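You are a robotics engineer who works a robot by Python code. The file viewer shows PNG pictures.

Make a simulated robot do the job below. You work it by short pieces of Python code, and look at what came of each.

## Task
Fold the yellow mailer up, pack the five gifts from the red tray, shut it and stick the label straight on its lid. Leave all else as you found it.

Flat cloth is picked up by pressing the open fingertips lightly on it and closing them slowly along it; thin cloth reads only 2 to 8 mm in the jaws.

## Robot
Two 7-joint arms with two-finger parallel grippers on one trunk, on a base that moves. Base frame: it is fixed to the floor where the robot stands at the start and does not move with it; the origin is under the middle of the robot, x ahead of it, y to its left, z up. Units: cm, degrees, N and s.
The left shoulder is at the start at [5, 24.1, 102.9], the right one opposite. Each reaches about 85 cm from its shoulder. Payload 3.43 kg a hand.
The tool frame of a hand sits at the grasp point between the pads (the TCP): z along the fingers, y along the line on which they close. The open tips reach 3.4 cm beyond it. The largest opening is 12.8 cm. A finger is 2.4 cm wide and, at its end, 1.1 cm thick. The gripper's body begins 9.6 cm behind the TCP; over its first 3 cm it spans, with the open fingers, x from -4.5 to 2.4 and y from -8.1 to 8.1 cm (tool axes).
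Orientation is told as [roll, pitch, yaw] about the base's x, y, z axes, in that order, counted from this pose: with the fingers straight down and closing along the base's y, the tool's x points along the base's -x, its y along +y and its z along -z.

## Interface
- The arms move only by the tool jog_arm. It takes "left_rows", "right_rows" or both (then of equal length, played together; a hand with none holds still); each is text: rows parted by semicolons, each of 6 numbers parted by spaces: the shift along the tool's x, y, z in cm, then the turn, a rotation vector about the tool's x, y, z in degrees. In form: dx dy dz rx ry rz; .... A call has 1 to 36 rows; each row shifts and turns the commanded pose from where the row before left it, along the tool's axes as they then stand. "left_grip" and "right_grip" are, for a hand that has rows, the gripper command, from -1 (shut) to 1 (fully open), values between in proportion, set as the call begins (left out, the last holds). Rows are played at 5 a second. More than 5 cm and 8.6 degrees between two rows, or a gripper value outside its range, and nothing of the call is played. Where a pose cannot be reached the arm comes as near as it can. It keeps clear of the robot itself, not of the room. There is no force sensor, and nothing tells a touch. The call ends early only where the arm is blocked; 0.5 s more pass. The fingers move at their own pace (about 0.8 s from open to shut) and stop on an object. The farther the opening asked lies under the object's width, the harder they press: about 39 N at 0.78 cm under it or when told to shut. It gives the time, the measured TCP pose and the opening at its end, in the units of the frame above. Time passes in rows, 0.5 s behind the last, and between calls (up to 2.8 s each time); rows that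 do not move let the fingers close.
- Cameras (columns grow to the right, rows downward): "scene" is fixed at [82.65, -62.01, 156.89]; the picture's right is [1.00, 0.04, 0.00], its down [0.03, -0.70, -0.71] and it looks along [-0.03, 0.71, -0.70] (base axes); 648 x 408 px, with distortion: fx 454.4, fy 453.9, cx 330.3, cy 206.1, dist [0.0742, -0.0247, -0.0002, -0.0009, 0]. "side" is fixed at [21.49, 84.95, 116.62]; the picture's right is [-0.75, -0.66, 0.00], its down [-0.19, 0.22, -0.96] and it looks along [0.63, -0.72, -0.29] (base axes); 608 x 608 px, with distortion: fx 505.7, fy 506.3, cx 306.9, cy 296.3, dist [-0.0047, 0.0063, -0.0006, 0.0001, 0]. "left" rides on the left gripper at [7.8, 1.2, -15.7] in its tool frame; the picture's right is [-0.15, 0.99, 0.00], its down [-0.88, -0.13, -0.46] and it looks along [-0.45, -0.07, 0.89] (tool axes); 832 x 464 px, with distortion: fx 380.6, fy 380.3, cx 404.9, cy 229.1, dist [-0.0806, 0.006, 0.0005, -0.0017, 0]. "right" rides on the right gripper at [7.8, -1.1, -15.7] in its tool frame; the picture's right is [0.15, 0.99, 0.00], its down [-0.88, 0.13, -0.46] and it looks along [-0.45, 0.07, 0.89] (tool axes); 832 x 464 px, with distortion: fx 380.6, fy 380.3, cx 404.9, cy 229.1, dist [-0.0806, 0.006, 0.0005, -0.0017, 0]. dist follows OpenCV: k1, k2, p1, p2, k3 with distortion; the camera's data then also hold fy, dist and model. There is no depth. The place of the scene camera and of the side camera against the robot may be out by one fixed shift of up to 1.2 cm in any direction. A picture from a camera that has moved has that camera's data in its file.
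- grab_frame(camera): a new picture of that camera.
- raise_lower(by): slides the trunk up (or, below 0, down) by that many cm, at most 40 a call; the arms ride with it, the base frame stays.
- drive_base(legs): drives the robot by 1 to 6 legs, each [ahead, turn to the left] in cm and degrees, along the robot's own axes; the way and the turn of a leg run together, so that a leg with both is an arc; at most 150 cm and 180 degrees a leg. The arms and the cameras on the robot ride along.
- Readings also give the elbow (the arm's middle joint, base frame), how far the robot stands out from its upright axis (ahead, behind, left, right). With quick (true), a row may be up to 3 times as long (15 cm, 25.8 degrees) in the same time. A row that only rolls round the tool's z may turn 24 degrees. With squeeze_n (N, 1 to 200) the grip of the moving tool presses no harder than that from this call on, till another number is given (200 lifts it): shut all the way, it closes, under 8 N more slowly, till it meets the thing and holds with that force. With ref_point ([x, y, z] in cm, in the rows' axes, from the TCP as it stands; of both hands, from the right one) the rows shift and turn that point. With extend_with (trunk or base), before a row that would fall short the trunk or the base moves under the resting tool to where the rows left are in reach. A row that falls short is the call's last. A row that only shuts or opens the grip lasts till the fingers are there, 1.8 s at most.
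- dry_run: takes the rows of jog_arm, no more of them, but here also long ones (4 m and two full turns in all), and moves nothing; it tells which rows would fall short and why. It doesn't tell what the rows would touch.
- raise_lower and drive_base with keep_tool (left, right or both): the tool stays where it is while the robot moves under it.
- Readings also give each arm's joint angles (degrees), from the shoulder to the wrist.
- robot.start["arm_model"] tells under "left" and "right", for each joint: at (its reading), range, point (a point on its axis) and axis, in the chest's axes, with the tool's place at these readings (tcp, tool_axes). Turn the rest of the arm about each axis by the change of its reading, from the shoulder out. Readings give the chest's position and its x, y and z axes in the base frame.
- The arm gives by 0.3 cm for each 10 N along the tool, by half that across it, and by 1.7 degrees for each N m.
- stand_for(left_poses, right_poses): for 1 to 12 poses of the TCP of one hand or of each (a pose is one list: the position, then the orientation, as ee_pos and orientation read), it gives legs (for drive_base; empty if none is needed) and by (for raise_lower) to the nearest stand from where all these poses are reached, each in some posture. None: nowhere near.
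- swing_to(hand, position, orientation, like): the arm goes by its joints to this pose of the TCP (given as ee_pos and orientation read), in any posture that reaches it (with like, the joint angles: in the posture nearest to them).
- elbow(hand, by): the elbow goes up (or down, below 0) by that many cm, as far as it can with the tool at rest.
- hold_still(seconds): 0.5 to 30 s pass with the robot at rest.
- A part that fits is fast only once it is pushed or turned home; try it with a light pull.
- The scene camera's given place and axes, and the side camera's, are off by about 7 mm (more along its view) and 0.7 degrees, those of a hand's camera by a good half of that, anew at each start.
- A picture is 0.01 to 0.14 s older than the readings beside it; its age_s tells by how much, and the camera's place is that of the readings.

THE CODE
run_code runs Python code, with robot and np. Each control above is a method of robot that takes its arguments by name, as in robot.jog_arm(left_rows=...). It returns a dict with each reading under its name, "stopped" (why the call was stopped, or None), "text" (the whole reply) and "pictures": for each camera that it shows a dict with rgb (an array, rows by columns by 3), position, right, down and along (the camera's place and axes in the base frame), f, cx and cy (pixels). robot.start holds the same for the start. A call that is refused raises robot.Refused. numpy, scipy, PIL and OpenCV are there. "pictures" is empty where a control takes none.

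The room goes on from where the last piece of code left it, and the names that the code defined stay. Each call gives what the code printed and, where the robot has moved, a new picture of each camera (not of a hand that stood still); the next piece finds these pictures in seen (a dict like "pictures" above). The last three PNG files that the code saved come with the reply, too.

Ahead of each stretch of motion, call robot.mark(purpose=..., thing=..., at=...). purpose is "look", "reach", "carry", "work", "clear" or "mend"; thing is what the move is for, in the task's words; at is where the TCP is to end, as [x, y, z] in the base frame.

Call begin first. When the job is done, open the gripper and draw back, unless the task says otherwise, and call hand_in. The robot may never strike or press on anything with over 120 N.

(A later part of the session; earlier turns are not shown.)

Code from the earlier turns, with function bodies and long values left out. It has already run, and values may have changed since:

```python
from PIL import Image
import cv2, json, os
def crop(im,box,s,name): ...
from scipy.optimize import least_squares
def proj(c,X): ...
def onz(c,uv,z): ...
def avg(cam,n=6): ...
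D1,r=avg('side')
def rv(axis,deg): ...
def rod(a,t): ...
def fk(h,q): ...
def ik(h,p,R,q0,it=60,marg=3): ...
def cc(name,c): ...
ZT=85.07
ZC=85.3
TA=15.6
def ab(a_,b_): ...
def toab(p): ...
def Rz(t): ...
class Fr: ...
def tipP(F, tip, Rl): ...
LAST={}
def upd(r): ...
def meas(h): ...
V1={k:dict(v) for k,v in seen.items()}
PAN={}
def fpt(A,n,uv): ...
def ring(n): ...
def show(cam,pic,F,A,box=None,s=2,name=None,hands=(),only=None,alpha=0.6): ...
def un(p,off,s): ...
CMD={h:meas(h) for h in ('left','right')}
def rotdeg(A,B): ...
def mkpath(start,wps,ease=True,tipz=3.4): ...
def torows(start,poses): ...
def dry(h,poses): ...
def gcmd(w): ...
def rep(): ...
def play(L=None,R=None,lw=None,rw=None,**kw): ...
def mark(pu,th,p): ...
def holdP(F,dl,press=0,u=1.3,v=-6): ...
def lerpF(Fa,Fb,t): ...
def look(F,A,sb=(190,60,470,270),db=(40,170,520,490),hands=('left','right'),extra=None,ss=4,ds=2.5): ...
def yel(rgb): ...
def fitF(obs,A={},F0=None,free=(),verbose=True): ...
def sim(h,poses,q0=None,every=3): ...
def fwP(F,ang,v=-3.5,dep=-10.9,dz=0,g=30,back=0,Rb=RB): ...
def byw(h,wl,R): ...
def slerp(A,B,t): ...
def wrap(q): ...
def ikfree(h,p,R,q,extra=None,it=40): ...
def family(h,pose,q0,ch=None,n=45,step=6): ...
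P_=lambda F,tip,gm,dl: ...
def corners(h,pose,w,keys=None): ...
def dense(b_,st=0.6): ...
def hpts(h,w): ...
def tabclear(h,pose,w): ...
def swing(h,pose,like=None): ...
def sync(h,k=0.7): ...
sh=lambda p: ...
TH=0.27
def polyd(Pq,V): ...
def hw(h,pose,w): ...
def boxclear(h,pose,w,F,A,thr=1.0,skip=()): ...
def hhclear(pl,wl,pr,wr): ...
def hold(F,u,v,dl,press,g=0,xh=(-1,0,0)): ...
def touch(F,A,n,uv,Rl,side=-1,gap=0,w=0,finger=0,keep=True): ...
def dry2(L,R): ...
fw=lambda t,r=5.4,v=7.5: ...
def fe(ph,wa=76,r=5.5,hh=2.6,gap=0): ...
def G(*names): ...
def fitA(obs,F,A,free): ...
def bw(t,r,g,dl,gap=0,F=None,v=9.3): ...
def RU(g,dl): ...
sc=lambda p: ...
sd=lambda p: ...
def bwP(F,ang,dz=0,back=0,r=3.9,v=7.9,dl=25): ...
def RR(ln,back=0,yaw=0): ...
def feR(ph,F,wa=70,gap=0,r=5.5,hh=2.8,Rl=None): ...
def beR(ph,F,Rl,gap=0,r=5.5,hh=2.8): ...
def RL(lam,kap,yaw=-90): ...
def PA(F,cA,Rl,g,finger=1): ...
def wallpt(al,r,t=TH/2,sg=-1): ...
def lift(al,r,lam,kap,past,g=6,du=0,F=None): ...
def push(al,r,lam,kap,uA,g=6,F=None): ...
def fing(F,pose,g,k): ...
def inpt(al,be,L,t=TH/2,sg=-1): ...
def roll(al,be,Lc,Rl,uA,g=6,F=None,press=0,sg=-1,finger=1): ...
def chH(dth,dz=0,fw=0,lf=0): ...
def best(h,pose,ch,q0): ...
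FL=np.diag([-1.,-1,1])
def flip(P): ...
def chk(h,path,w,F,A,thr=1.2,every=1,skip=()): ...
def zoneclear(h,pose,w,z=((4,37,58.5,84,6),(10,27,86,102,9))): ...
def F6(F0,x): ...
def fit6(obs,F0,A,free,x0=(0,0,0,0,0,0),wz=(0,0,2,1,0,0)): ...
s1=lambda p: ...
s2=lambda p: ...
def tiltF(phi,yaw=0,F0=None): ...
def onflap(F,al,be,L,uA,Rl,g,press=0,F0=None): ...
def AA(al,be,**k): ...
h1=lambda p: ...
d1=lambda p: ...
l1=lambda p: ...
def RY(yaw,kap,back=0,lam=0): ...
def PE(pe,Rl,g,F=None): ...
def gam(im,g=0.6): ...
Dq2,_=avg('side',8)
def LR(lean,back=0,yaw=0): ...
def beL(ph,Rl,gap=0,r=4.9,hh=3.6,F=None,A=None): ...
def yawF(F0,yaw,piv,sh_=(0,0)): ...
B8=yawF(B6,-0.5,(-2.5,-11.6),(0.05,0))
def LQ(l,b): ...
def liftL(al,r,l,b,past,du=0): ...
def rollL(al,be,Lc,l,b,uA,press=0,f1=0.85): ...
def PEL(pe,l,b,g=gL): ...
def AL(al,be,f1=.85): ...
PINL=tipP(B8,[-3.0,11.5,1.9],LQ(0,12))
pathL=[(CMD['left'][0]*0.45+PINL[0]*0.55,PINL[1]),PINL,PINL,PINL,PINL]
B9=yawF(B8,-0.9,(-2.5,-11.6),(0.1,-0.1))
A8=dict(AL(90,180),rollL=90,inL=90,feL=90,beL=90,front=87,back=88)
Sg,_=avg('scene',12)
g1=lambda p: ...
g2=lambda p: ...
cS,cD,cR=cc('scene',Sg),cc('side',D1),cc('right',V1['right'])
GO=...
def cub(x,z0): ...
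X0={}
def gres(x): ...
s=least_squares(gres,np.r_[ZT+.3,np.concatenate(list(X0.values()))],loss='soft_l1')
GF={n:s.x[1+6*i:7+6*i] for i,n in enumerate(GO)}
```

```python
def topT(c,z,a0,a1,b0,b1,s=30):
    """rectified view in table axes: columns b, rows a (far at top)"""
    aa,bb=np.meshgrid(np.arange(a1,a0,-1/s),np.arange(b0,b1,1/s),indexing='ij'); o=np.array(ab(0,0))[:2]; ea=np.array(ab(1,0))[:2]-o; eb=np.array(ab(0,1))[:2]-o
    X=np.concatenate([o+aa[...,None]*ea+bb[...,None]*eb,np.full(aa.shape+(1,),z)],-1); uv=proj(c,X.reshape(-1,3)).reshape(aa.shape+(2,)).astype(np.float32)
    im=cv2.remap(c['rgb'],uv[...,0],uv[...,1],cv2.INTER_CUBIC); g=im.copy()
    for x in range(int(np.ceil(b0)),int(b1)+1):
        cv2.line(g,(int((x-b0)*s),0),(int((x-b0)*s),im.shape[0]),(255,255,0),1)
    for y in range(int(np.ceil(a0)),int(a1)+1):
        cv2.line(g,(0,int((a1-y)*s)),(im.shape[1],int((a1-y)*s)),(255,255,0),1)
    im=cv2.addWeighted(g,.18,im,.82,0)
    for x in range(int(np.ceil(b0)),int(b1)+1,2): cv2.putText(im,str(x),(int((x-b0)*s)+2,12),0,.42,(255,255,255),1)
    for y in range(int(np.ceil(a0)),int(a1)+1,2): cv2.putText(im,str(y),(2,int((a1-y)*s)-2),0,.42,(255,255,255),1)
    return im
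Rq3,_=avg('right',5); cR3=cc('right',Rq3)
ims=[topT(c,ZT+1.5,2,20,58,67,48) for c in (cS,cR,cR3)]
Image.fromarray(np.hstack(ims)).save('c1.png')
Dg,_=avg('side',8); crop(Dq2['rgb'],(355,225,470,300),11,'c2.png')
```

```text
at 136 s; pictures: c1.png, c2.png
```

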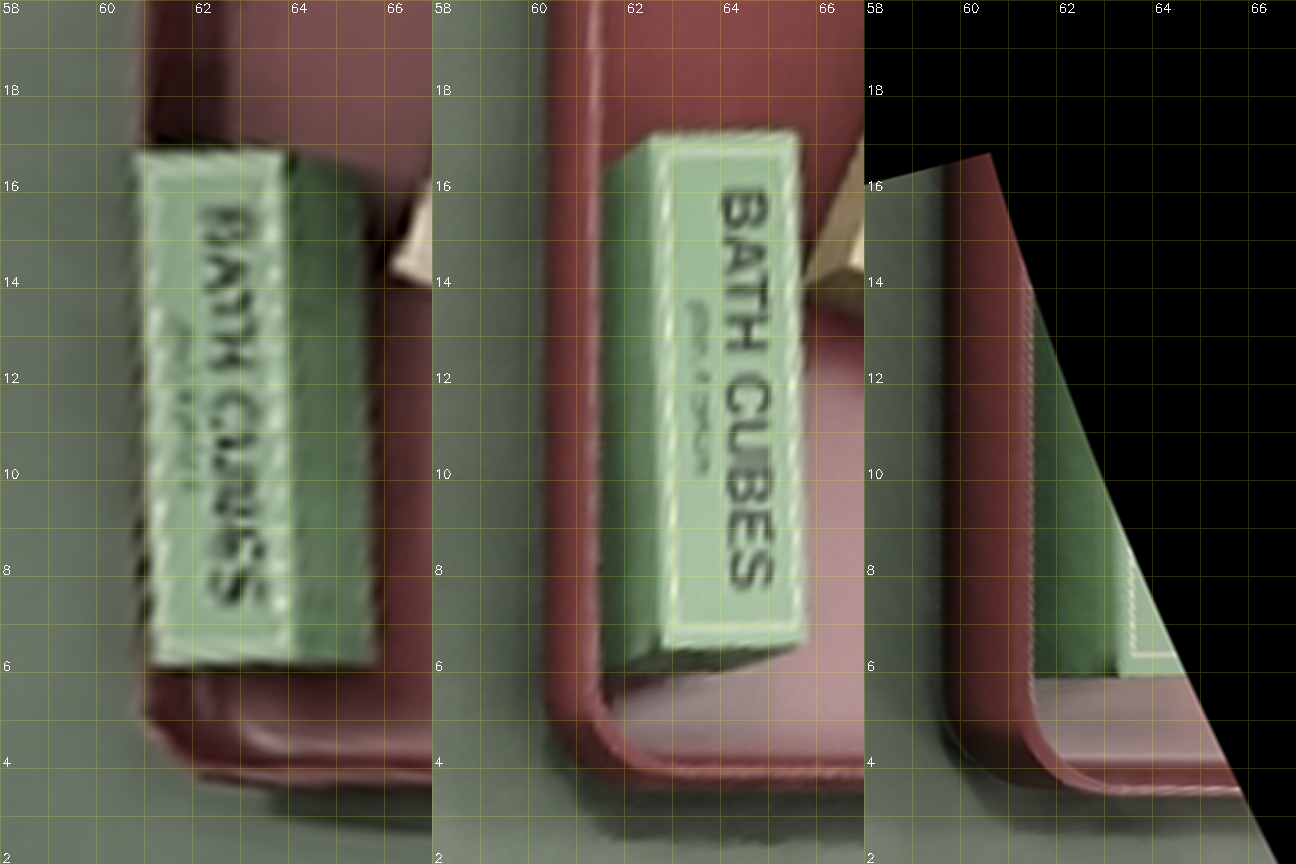

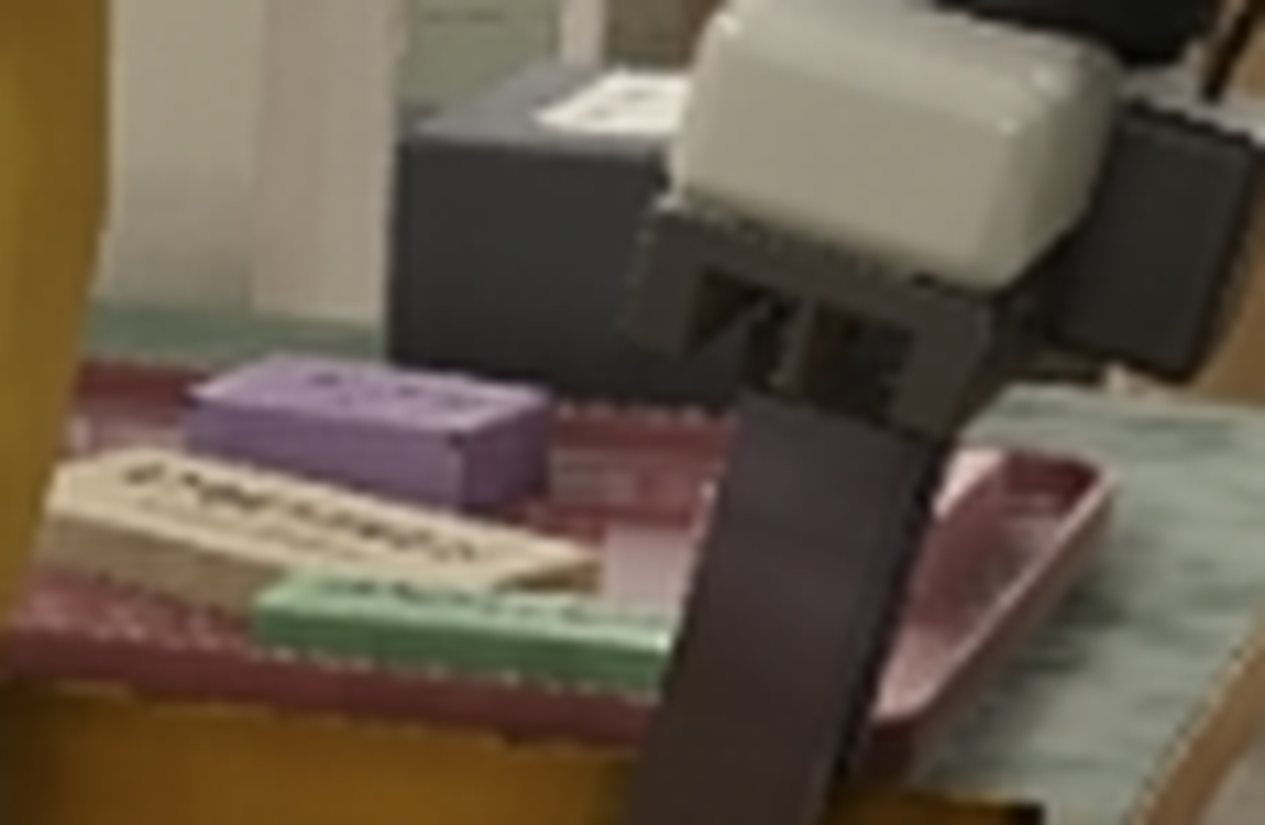

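```python
print(robot.start['stands out'],robot.start['left_ee_pos'],LAST['stands out'])
crop(Sg['rgb'],(0,180,260,408),4.5,'c1.png')
crop(Sg['rgb'],(290,335,440,408),8,'c2.png')
x,y,h_=LAST['robot x, y, heading']; RB=Fr([x,y],h_,0)
for p in ((181,325),(168,343),(184,292),(155,385)):
    print(p,[(z,RB.l(onz(cS,p,z)).round()[:2].tolist()) for z in (0,10,20,30,40,50)])
print(toab(np.r_[x,y,0]))
```

```text
[48.5, 28.0, 54.8, 30.5] [41.37, 45.02, 105.74] [49.6, 28.0, 58.8, 30.2]
(181, 325) [(0, [6.0, 23.0]), (10, [10.0, 17.0]), (20, [14.0, 10.0]), (30, [17.0, 4.0]), (40, [21.0, -2.0]), (50, [25.0, -8.0])]
(168, 343) [(0, [3.0, 15.0]), (10, [7.0, 10.0]), (20, [11.0, 4.0]), (30, [15.0, -2.0]), (40, [19.0, -7.0]), (50, [22.0, -13.0])]
(184, 292) [(0, [4.0, 38.0]), (10, [8.0, 31.0]), (20, [12.0, 24.0]), (30, [16.0, 17.0]), (40, [19.0, 10.0]), (50, [23.0, 2.0])]
(155, 385) [(0, [3.0, -0.0]), (10, [7.0, -5.0]), (20, [11.0, -10.0]), (30, [14.0, -14.0]), (40, [18.0, -19.0]), (50, [22.0, -24.0])]
[-41.94  34.13]
at 136 s; pictures: c1.png, c2.png
```

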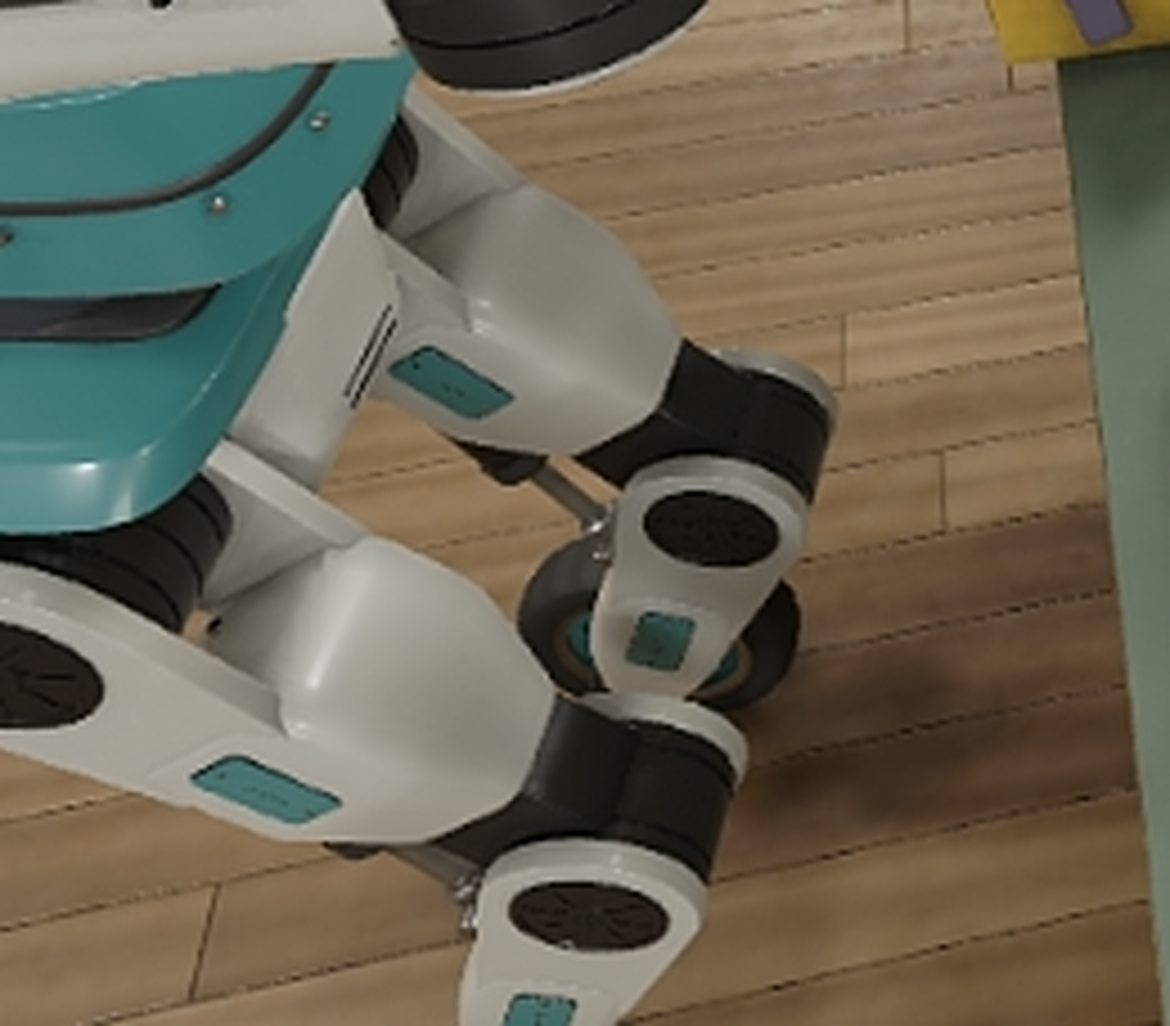

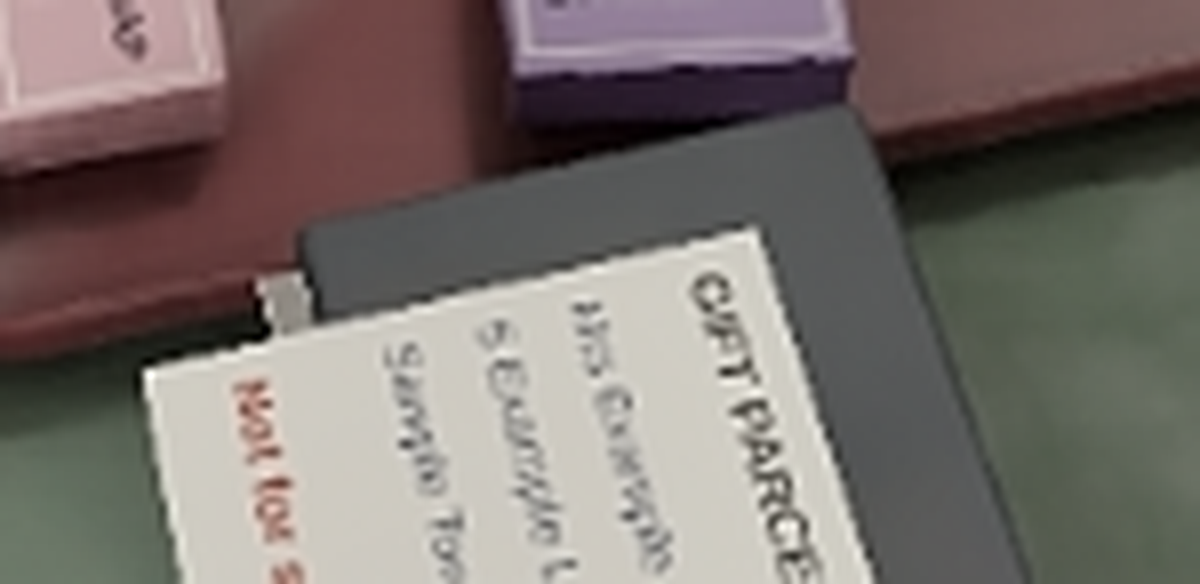

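```python
BF=Fr(ab(15.5,37)[:2],TA); TF=Fr(ab(0,0)[:2],TA)   # TF: x=a, y=-b, z from the card's top
chF=Fr(ab(-33,35.1)[:2],TA,113.95)
def seq(h,poses,q0,ch,names=None,start=None,step=3):
    q=np.array(q0,float); prev=start or poses[0]
    for i,P in enumerate(poses):
        worst=0
        for p,R in mkpath(prev,[(*P,step,8)],ease=False): q,e,er=ik(h,ch.l(p),ch.R.T@R,q); worst=max(worst,e)
        prev=P; print(names[i] if names else i,q.round(),'elb',fk(h,q)[2][3].round(),round(worst,1))
    return q
def lidR(A,n):  # pose of a panel with hinges on the mid plane
    T={}
    for k,p_ in PAN.items():
        if p_['par'] is None: T[k]=(np.eye(3),np.zeros(3)); continue
        Rp,tp_=T[p_['par']]; Ri=rod(p_['ax'],np.radians(A.get(k,0))); hp=p_['hp']+[0,0,-TH/2]; T[k]=(Rp@Ri,tp_+Rp@(hp-Ri@hp))
    return T[n]
def wingP(F,sg,om,psi,back=0,s=8.6,d=2.3,dl=45,bk=88,cam=1):
    """pinch on the wing (sg +1 left); fingers in its plane, dl degrees from the crease; camera on the upper side"""
    n='wingL' if sg>0 else 'wingR'; Rw,t=lidR({'back':bk,'lid':psi,n:om},n); r_=np.radians(dl)
    z=-np.array([np.cos(r_),sg*np.sin(r_),0]); x=cam*np.array([np.sin(r_),-sg*np.cos(r_),0]); Rl=np.c_[x,np.cross(z,x),z]
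    return tipP(F,Rw@(np.array([15.1+s,sg*(11+d),-TH/2])-back*z)+t,Rw@Rl)
def T_(a_,b_,z,Rl): return tipP(TF,[a_,-b_,z],Rl)
print('right')
R_list=[tipP(BF,[-2.5,-11.6,1.5],RY(0,0,12)@FL),tipP(BF,[-2.5,-11.6,10],RY(0,0,12)@FL),T_(30.8,75,6,RR(0,18)),T_(30.8,75,.8,RR(0,18)),tipP(BF,[5.3,-4,10],RR(0,18)),tipP(BF,[5.3,-4,.7],RR(0,18)),T_(11.4,63.4,10,RR(0,0,90)),T_(11.4,63.4,.6,RR(0,0,90)),tipP(BF,[1.3,-4,10],RR(0,0)),T_(8.2,77.6,.6,RR(0,0)),T_(20,80.7,.6,RR(0,0)),tipP(BF,[0,5.6,10],RR(0,0)),tipP(BF,[0,5.6,.6],RR(0,0)),wingP(BF,-1,0,0,6),wingP(BF,-1,0,0),wingP(BF,-1,45,0),wingP(BF,-1,92,0),wingP(BF,-1,92,40)]
q=seq('right',R_list,LAST['right_joint angles'],chF,'box out colUp col inUp in bathUp bath in rose violet inUp in wpre w0 w45 w92 w92/40'.split(),start=CMD['right'])
print('left')
L_list=[tipP(BF,[-3,11.6,1.5],LQ(0,12)),tipP(BF,[-3,11.6,10],LQ(0,12)),wingP(BF,1,0,0,6),wingP(BF,1,0,0),wingP(BF,1,45,0),wingP(BF,1,92,0),wingP(BF,1,92,40)]
q=seq('left',L_list,LAST['left_joint angles'],chF,'box out wpre w0 w45 w92 w92/40'.split(),start=CMD['left'])
for om,ps in ((0,0),(45,0),(92,0),(92,40)):
    A_=dict(A8,wingL=om,wingR=om,lid=ps); Pl,Pr=wingP(BF,1,om,ps),wingP(BF,-1,om,ps)
    print(om,ps,BF.l(Pl[0]).round(1),boxclear('left',Pl,.3,BF,A_,2.5,skip=('wingL',)),tabclear('left',Pl,.3),hhclear(Pl,.3,Pr,.3))
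```

```text
right
box [ 102.   37. -105.  113.   84.  -76. -103.] elb [ 30. -41.   5.] 0.0
out [ 110.   38.  -99.  111.   94.  -84. -107.] elb [ 29. -41.   9.] 0.0
colUp [ 117.   44. -133.   67.  -67.   59. -165.] elb [ 26. -45.   9.] 7.9
col [ 111.   44. -134.   68.  -68.   53. -165.] elb [ 27. -45.   7.] 0.0
inUp [ 128.   12. -127.   93.  -69.   58. -112.] elb [ 30. -29.  18.] 0.0
in [ 120.    9. -134.   94.  -78.   48. -104.] elb [ 32. -27.  14.] 0.0
bathUp [ 144.   30. -144.  129.  -88.   59. -169.] elb [ 22. -39.  21.] 6.2
bath [ 127.   40. -144.  129. -108.   59. -169.] elb [ 26. -43.  14.] 5.3
in [  91.   17.  -76.   81.  -91.  104. -116.] elb [ 35. -31.   1.] 6.1
rose [  76.   78.  -76.  104.  -93.   91. -154.] elb [ 13. -54.  -2.] 0.0
violet [  88.   58.  -89.   69.  -91.   89. -169.] elb [ 23. -49.  -1.] 0.0
inUp [  98.    2.  -85.   70.  -85.   98. -111.] elb [ 36. -23.   4.] 0.0
in [  89.    3.  -91.   72.  -91.   89. -111.] elb [ 36. -24.  -1.] 0.0
wpre [ 91.  41. -70.  56. -57.  95. -66.] elb [ 29. -43.   1.] 0.0
w0 [ 87.  41. -71.  64. -58.  87. -64.] elb [ 30. -43.  -1.] 0.0
w45 [ 91.  59. -79. 110. -89.  57.   8.] elb [ 23. -50.   1.] 0.0
w92 [  99.   38.  -86.  120. -122.   89.   83.] elb [ 30. -42.   4.] 0.0
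w92/40 [ 115.    5. -144.  139. -161.  110.  154.] elb [ 34. -25.  12.] 0.3
left
box [  67.   28.  -65.  111.   63. -106.   73.] elb [ 31.  37. -10.] 0.0
out [  79.   26.  -62.  109.   75. -112.   75.] elb [33. 36. -5.] 0.0
wpre [  78.   31.  -38.   60.  100. -104.  123.] elb [32. 39. -4.] 0.0
w0 [ 72.  30. -39.  66.  98. -98. 125.] elb [32. 38. -7.] 0.0
w45 [  46.    9.   -6.  111.   44. -112.  169.] elb [ 28.  29. -20.] 0.3
w92 [  35.  -20.  -12.  123.  -21. -112.  169.] elb [ 23.  13. -23.] 2.9
w92/40 [-22. -20. -23. 139. -19. -36. 169.] elb [ -4.  13. -27.] 2.6
0 0 [ 8.5 15.7 18.1] {'lid': (1.5, 'tipm')} (15.0, 'tipm') (24.9, 'tipm', 'tipp')
45 0 [ 5.2 14.3 18.2] {'lid': (1.5, 'tipp')} (15.1, 'tipm') (22.3, 'tipp', 'tipm')
92 0 [ 3.8 10.8 18.3] {'lid': (1.4, 'tipp')} (15.2, 'tipm') (8.2, 'body', 'body')
92 40 [-2.4 10.8 12.9] {'lid': (1.5, 'tipp')} (9.8, 'plug') (8.2, 'body', 'body')
at 136 s; pictures: none, as the robot has not moved
```

```python
BF=Fr(ab(15.5,36.5)[:2],TA); chF=Fr(ab(-36,34.8)[:2],TA,113.95)
kw=dict(cam=-1,dl=32)
print('right')
R_list=[tipP(BF,[-2.5,-11.6,1.5],RY(0,0,12)@FL),tipP(BF,[-2.5,-11.6,10],RY(0,0,12)@FL),T_(20,62,11,rv([0,1,0],-15)@RR(0,0,90)),T_(30.8,75,6,RR(0,18)),T_(30.8,75,.8,RR(0,18)),tipP(BF,[5.3,-4,10],RR(0,18)),tipP(BF,[5.3,-4,.7],RR(0,18)),T_(11.4,63.4,10,RR(0,0,90)),T_(11.4,63.4,.6,RR(0,0,90)),tipP(BF,[1.3,-4,10],RR(0,0)),T_(8.2,77.6,.6,RR(0,0)),T_(20,80.7,.6,RR(0,0)),tipP(BF,[0,5.6,10],RR(0,0)),tipP(BF,[0,5.6,.6],RR(0,0)),wingP(BF,-1,0,0,6,**kw),wingP(BF,-1,0,0,**kw),wingP(BF,-1,45,0,**kw),wingP(BF,-1,92,0,**kw),wingP(BF,-1,92,38,**kw)]
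q=seq('right',R_list,LAST['right_joint angles'],chF,'box out mid colUp col inUp in bathUp bath in rose violet inUp in wpre w0 w45 w92 w92/40'.split(),start=CMD['right'])
print('left')
L_list=[tipP(BF,[-3,11.6,1.5],LQ(0,12)),tipP(BF,[-3,11.6,10],LQ(0,12)),wingP(BF,1,0,0,6,**kw),wingP(BF,1,0,0,**kw),wingP(BF,1,45,0,**kw),wingP(BF,1,92,0,**kw),wingP(BF,1,92,38,**kw)]
q=seq('left',L_list,LAST['left_joint angles'],chF,'box out wpre w0 w45 w92 w92/40'.split(),start=CMD['left'])
for om,ps in ((0,0),(45,0),(92,0),(92,38)):
    A_=dict(A8,wingL=om,wingR=om,lid=ps); Pl,Pr=wingP(BF,1,om,ps,**kw),wingP(BF,-1,om,ps,**kw)
    print(om,ps,BF.l(Pl[0]).round(1),boxclear('left',Pl,.3,BF,A_,2.5,skip=('wingL',)),tabclear('left',Pl,.3),hhclear(Pl,.3,Pr,.3))
```

```text
right
box [ 101.   35. -105.  106.   85.  -76. -108.] elb [ 31. -40.   4.] 0.0
out [ 109.   35.  -99.  104.   94.  -84. -112.] elb [ 30. -40.   8.] 0.0
mid [ 109.   49. -102.   93.   92.  -81.  -46.] elb [ 26. -46.   7.] 0.0
colUp [  99.   43. -102.   55.   95.  -71.   12.] elb [ 29. -44.   3.] 0.0
col [  94.   43. -103.   55.   95.  -65.   12.] elb [ 29. -44.   1.] 0.0
inUp [ 107.   18. -101.   85.   90.  -78.   67.] elb [ 34. -32.   9.] 0.0
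in [  99.   18. -107.   86.   82.  -70.   71.] elb [ 35. -32.   4.] 0.0
bathUp [ 110.   53. -102.   97.  102.  -92.  -47.] elb [ 24. -48.   7.] 0.0
bath [ 101.   53. -107.   99.   95.  -81.  -46.] elb [ 25. -48.   3.] 0.0
in [ 108.   13. -103.   71.  109.  -87.   56.] elb [ 34. -29.   9.] 0.0
rose [ 108.   72. -114.   97.   95.  -82.   24.] elb [ 16. -53.   3.] 0.0
violet [ 100.   50. -112.   57.  103.  -81.    5.] elb [ 26. -47.   3.] 0.0
inUp [ 108.   -2. -103.   60.  112.  -88.   59.] elb [ 35. -21.   9.] 0.0
in [  99.   -2. -108.   62.  107.  -78.   61.] elb [ 36. -21.   4.] 0.0
wpre [103.  29. -84.  42. 121. -99. -69.] elb [ 32. -37.   7.] 0.0
w0 [ 98.  30. -85.  51. 120. -90. -65.] elb [ 33. -38.   4.] 0.0
w45 [106.  46. -94.  92. 102. -66.   2.] elb [ 27. -45.   6.] 0.0
w92 [ 115.   31. -103.  100.   83.  -76.   72.] elb [ 30. -39.  11.] 0.0
w92/40 [ 108.   32. -121.  137.   20.  -92.  120.] elb [ 31. -39.   7.] 0.0
left
box [  68.   26.  -64.  105.   62. -105.   68.] elb [ 32.  36. -10.] 0.0
out [  78.   24.  -61.  103.   71. -112.   69.] elb [33. 35. -5.] 0.0
wpre [  91.   22.  -50.   44.   92. -108.  -62.] elb [34. 34.  2.] 0.0
w0 [  84.   22.  -50.   52.   91. -102.  -58.] elb [34. 34. -2.] 0.0
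w45 [ 77.  34. -52.  92.  77. -90.   6.] elb [31. 40. -5.] 0.0
w92 [  82.   21.  -61.   97.   56. -106.   64.] elb [34. 34. -3.] 0.0
w92/40 [  70.   31.  -85.  133.    5. -103.   88.] elb [31. 38. -9.] 0.0
0 0 [ 8.5 15.1 18.6] {'lid': (1.3, 'tipp')} (15.3, 'tipp') (24.6, 'tipm', 'tipp')
45 0 [ 5.6 13.9 18.7] {'lid': (1.3, 'tipm')} (15.4, 'tipm') (22.4, 'tipm', 'tipp')
92 0 [ 4.4 10.9 18.7] {'lid': (1.2, 'tipm')} (15.4, 'tipp') (8.5, 'body', 'body')
92 38 [-2.  10.9 14. ] {'lid': (1.3, 'tipm')} (10.5, 'cam') (8.5, 'body', 'body')
at 136 s; pictures: none, as the robot has not moved
```

```python
PINL2=tipP(B8,[-3.0,11.55,0.95],LQ(0,12))
mark('work',"tabs of the mailer's left wall",PINL2[0])
r=play(L=[PINL]+mkpath(PINL,[(*PINL2,0.5)]),lw=0,squeeze_n=10)
Lb,_=avg('left',4)
PINL3=tipP(B8,[-3.0,11.4,2.1],LQ(0,12))
mark('clear',"yellow mailer's left wall",PINL3[0])
r=play(L=mkpath(PINL2,[(*PINL3,0.6)]),lw=2.4,squeeze_n=200)
Lc,_=avg('left',4); Sc,_=avg('scene',6)
a_=np.hstack([np.array(Image.fromarray(gam(x['rgb'])[80:340,330:480]).resize((600,1040),Image.LANCZOS)) for x in (Lb,Lc)]); Image.fromarray(a_).save('c1.png')
c=dict(Sc); c['rgb']=gam(Sc['rgb'],.8); show('scene',c,B9,A8,(195,85,305,200),9,'c2.png',alpha=.2)
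```

```text
["left joints allow a turn about the tool's z of: [240.0, -110.0]"]
left meas [52.38 36.88 90.59] dev [0.01 0.07 1.01] rot [ 0.21 -0.77 -0.3 ] w 0.97 q [ 57.  67. -54. 131.  72. -98.  69.] elb [29.59, 58.93, 107.61]
right meas [59.05 14.25 90.08] dev [ 0.21 -0.32  0.85] rot [ 0.29 -0.34 -1.16] w 0.87 q [  98.    5. -100.   94.   85.  -77. -101.] elb [52.72, -16.41, 118.12]
t 137.4 chest z 113.97
["left joints allow a turn about the tool's z of: [240.0, -110.0]"]
left meas [52.56 36.67 90.93] dev [0.15 0.01 0.2 ] rot [ 0.27 -0.24 -0.06] w 2.37 q [ 58.  66. -54. 131.  73. -99.  70.] elb [30.09, 58.84, 107.37]
right meas [59.05 14.26 90.08] dev [ 0.21 -0.31  0.85] rot [ 0.32 -0.43 -0.66] w 0.87 q [  98.    5. -100.   94.   85.  -77. -101.] elb [52.72, -16.41, 118.12]
t 138.4 chest z 113.91
at 138 s; pictures: scene, left, side, c1.png, c2.png
```

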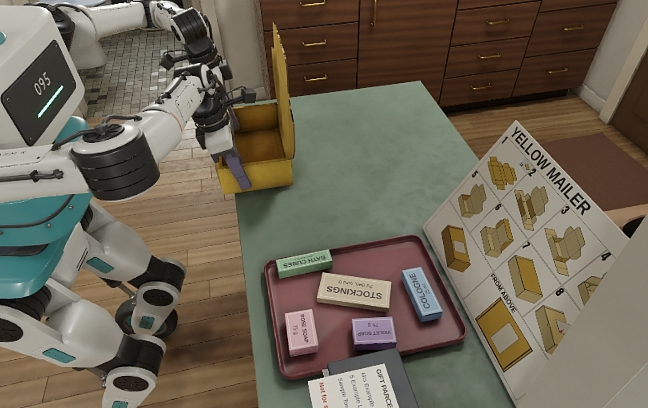

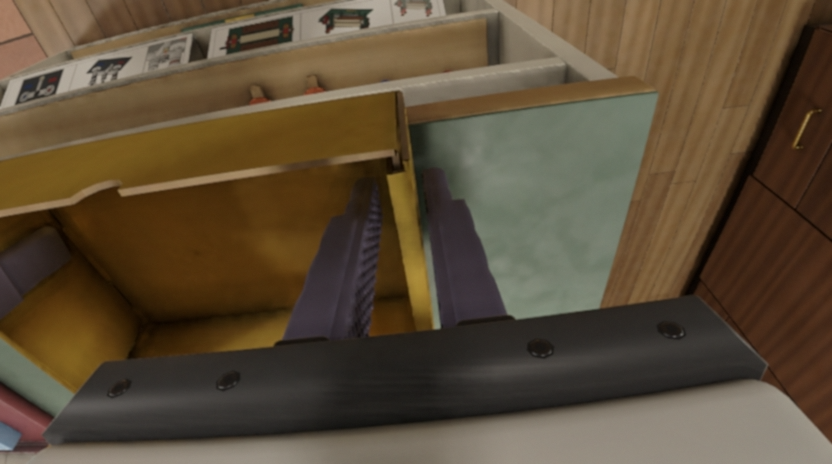

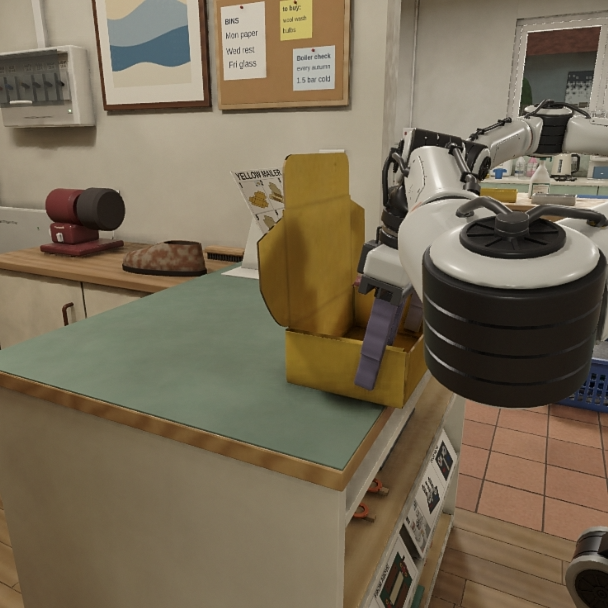

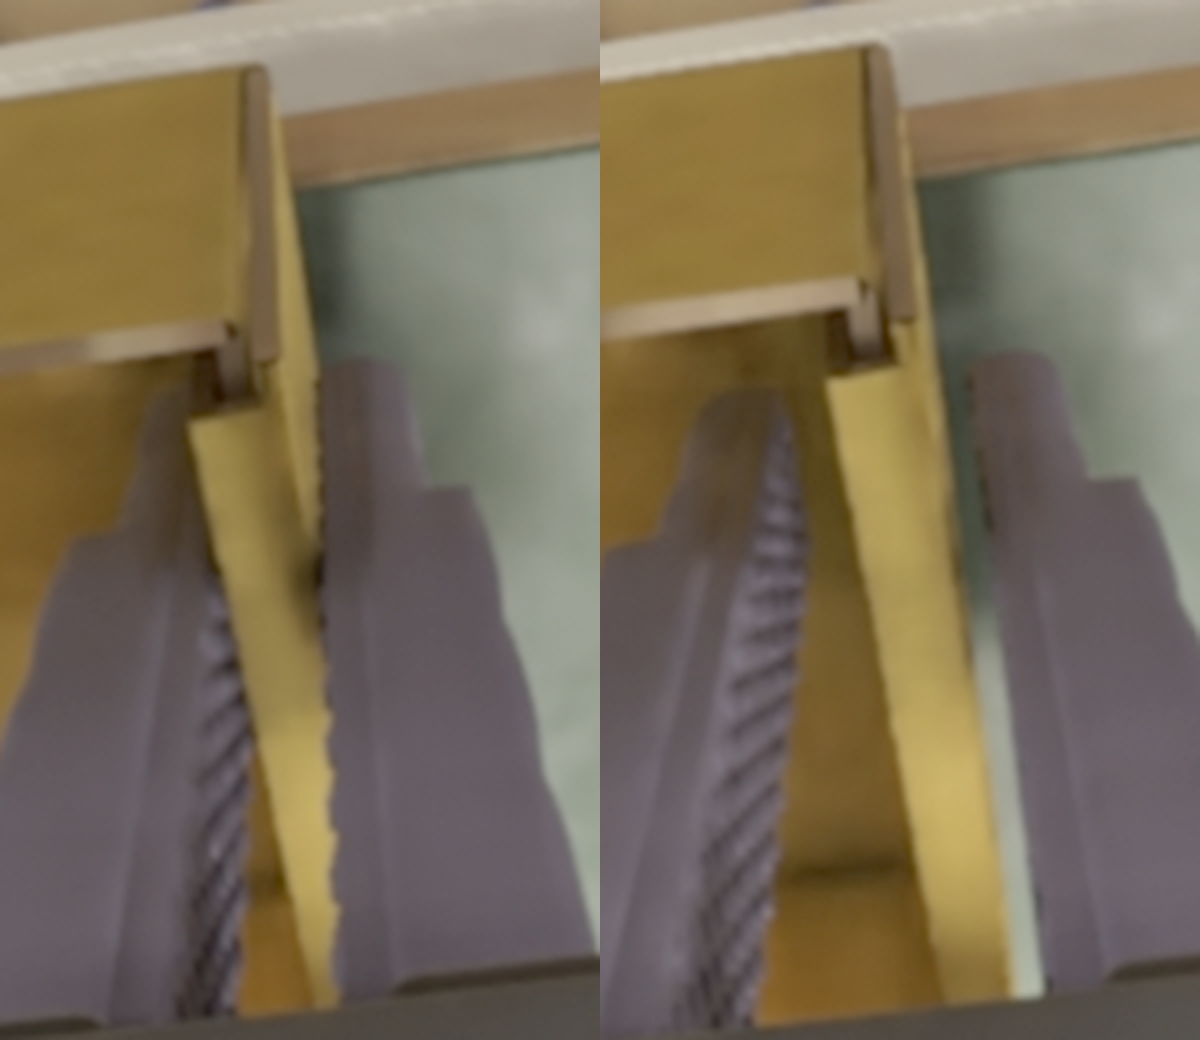

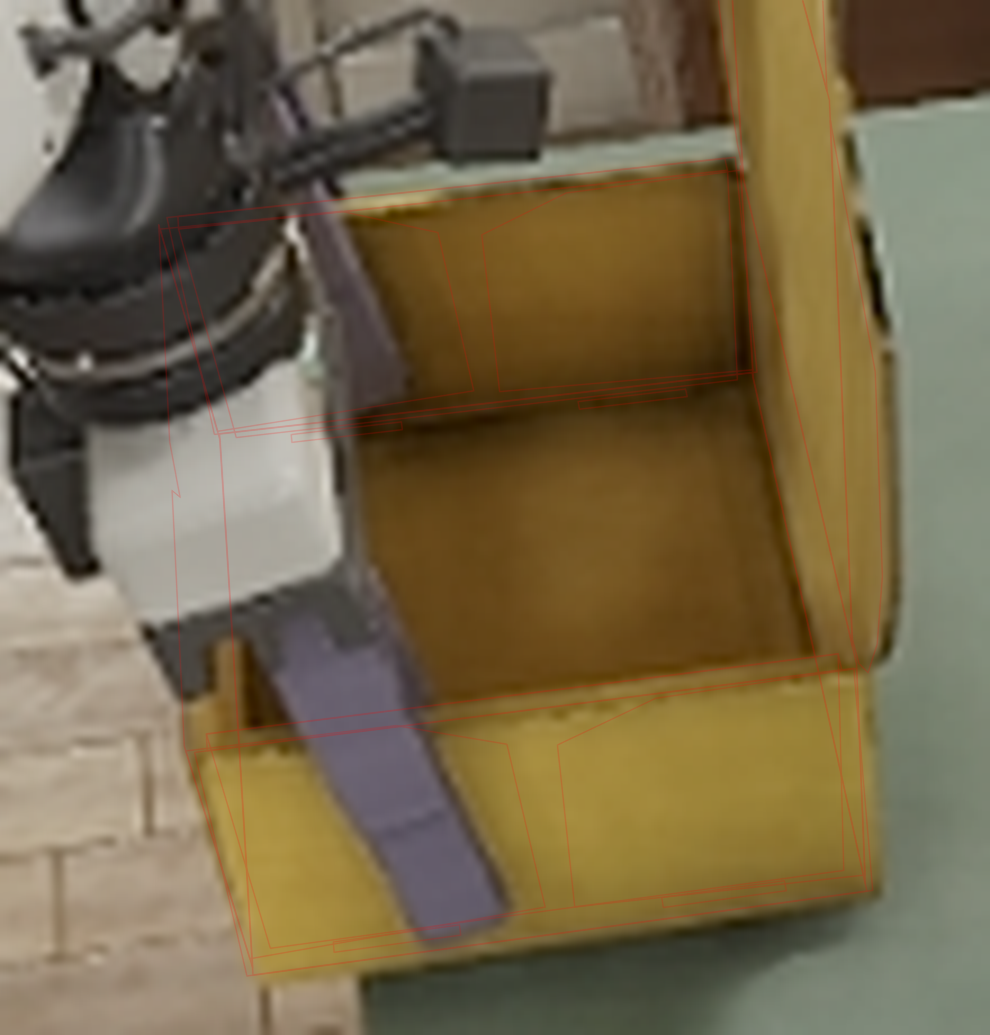

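```python
def carryP(P,Fa,Fb,dz=0): return (Fb.w(Fa.l(P[0]))+[0,0,dz],Fb.R@Fa.R.T@P[1])
B9b=yawF(B9,0.4,(-2.5,-11.6))
Pm=meas('right'); Pb=carryP(Pm,B9b,BF)
WL=tipP(TF,[10,-10,21],LR(32,0,-90)); 
upL=tipP(B8,[-4.4,11.5,8.6],LQ(2,12)); midL=tipP(B8,[-3,14.5,14],LR(16,8,-35))
pathL=mkpath(CMD['left'],[(*upL,2.2),(*midL,2.6,8.5),(*WL,2.6,8.5)])
pr=mkpath(CMD['right'],[(Pm[0]+[0,0,.4],Pm[1],0.8),(*carryP(Pm,B9b,lerpF(B9b,BF,.15),1.6),1.5),(*carryP(Pm,B9b,lerpF(B9b,BF,.85),1.6),2.4),(*carryP(Pm,B9b,BF,0.3),1.3),(*carryP(Pm,B9b,BF,-0.35),0.6)])
pathR=[CMD['right']]*3+pr; print(len(pathL),len(pathR))
for i in range(max(len(pathL),len(pathR))):
    P=pathL[min(i,len(pathL)-1)]; Q=pathR[min(i,len(pathR)-1)]; t=np.clip(np.linalg.norm(Q[0][:2]-Pm[0][:2])/np.linalg.norm(Pb[0][:2]-Pm[0][:2]),0,1); F=lerpF(B9b,BF,t); F.c[2]=ZC+max(0,Q[0][2]-Pm[0][2])
    b_=boxclear('left',P,2.4,F,A8,2.0)
    if b_: print(i,b_)
ok=dry2(pathL,pathR); q=sim('left',pathL,every=4)
```

```text
15 15
0 {'feL': (1.0, 'tipp'), 'outL': (0.7, 'tipp'), 'rollL': (0.8, 'finm'), 'inL': (0.5, 'finm')}
1 {'feL': (1.0, 'tipp'), 'outL': (0.7, 'tipp'), 'rollL': (0.7, 'tipm'), 'inL': (0.4, 'tipm')}
2 {'feL': (1.0, 'tipp'), 'outL': (0.7, 'tipp'), 'rollL': (0.7, 'tipm'), 'inL': (0.5, 'tipm')}
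3 {'feL': (1.9, 'tipm'), 'outL': (1.8, 'tipp'), 'rollL': (1.4, 'tipm'), 'inL': (1.6, 'tipm')}
every row is in reach
0 [  58.   67.  -52.  131.   75. -100.   70.] elb [17. 52. -6.] wr [33. 28.  1.] 0.0 0.0
4 [  64.   73.  -43.  130.   91. -100.   54.] elb [15. 53. -3.] wr [32. 32.  8.] 0.0 0.0
8 [ 64.  80. -37. 117. 105. -97.   7.] elb [12. 54. -2.] wr [34. 40. 12.] 0.0 0.0
12 [  68.   71.  -34.   95.  109. -105.  -35.] elb [16. 53. -3.] wr [40. 47. 14.] 0.0 0.0
14 [  72.   65.  -34.   85.  108. -111.  -50.] elb [19. 52. -3.] wr [43. 49. 15.] 0.0 0.0
at 138 s; pictures: scene, side
```

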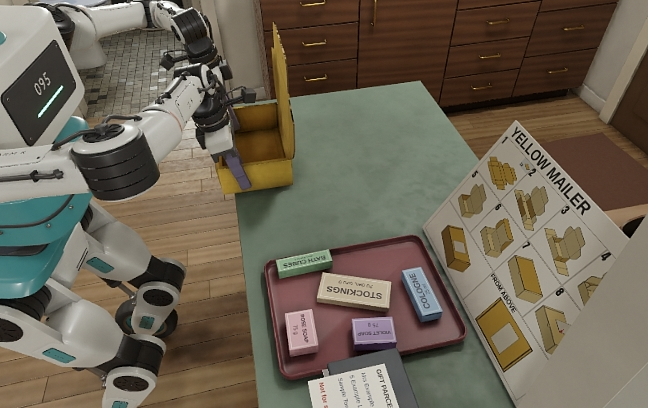

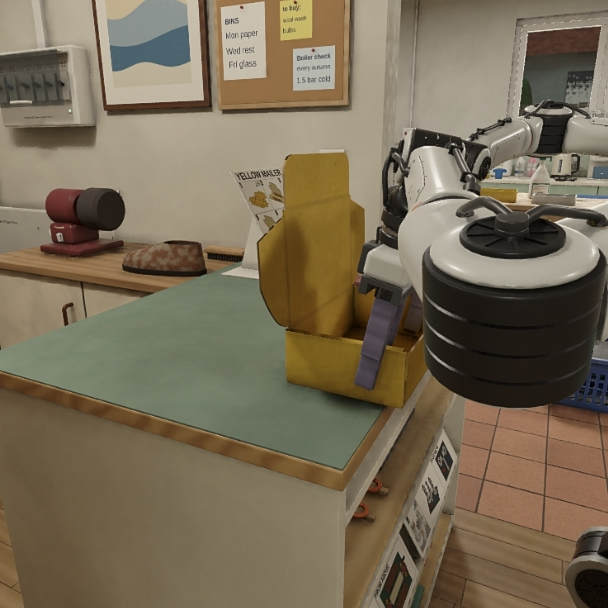

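```python
WL=tipP(TF,[11,-11,18],LR(35,0,-90))
pathL=mkpath(CMD['left'],[(*upL,2.2),(*midL,2.6,8.5),(*WL,2.6,8.5)])
if dry2(pathL,pathR):
    mark('carry',"yellow mailer",Pb[0])
    r=play(L=pathL,R=pathR,lw=2.4,rw=0)
    mark('reach',"gifts on the red tray",Pb[0])
    r=upd(robot.drive_base(legs=[[6,12.4]],keep_tool='both')); print(r['stopped'], r['robot x, y, heading'],toab(np.array(r['chest position']))); rep()
    V=look(BF,A8,sb=(200,60,480,270),db=(40,150,520,470),extra='right')
```

```text
every row is in reach
["left joints allow a turn about the tool's z of: [120.0, -230.0]", "right joints allow a turn about the tool's z of: [300.0, -40.0]"]
left meas [ 60.26  44.41 106.12] dev [ 0.23 -0.13  0.03] rot [ 0.07  0.11 -0.16] w 2.37 q [  66.   66.  -34.   85.  108. -104.  -54.] elb [30.87, 58.74, 110.09]
right meas [71.76  6.88 90.19] dev [-0.06 -0.14  0.46] rot [ 0.44  0.23 -0.39] w 0.87 q [  96.   13. -100.   76.   88.  -74. -128.] elb [52.78, -21.17, 116.88]
t 142.0 chest z 114.23
None [21.32, 6.94, 15.9] [-36.16  34.81]
left meas [ 60.13  44.6  106.17] dev [0.1  0.06 0.08] rot [-0.07 -0.11 -0.14] w 2.37 q [  70.   53.  -37.   89.  107. -106.  -51.] elb [31.9, 59.84, 108.79]
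right meas [71.74  7.01 90.06] dev [-0.08 -0.01  0.33] rot [ 0.85  0.24 -0.31] w 0.87 q [  98.   37. -102.  107.   83.  -76. -108.] elb [62.58, -24.02, 117.14]
t 145.0 chest z 114.08
at 145 s; pictures: scene, right, left, side, c1.png, c2.png, c3.png
```

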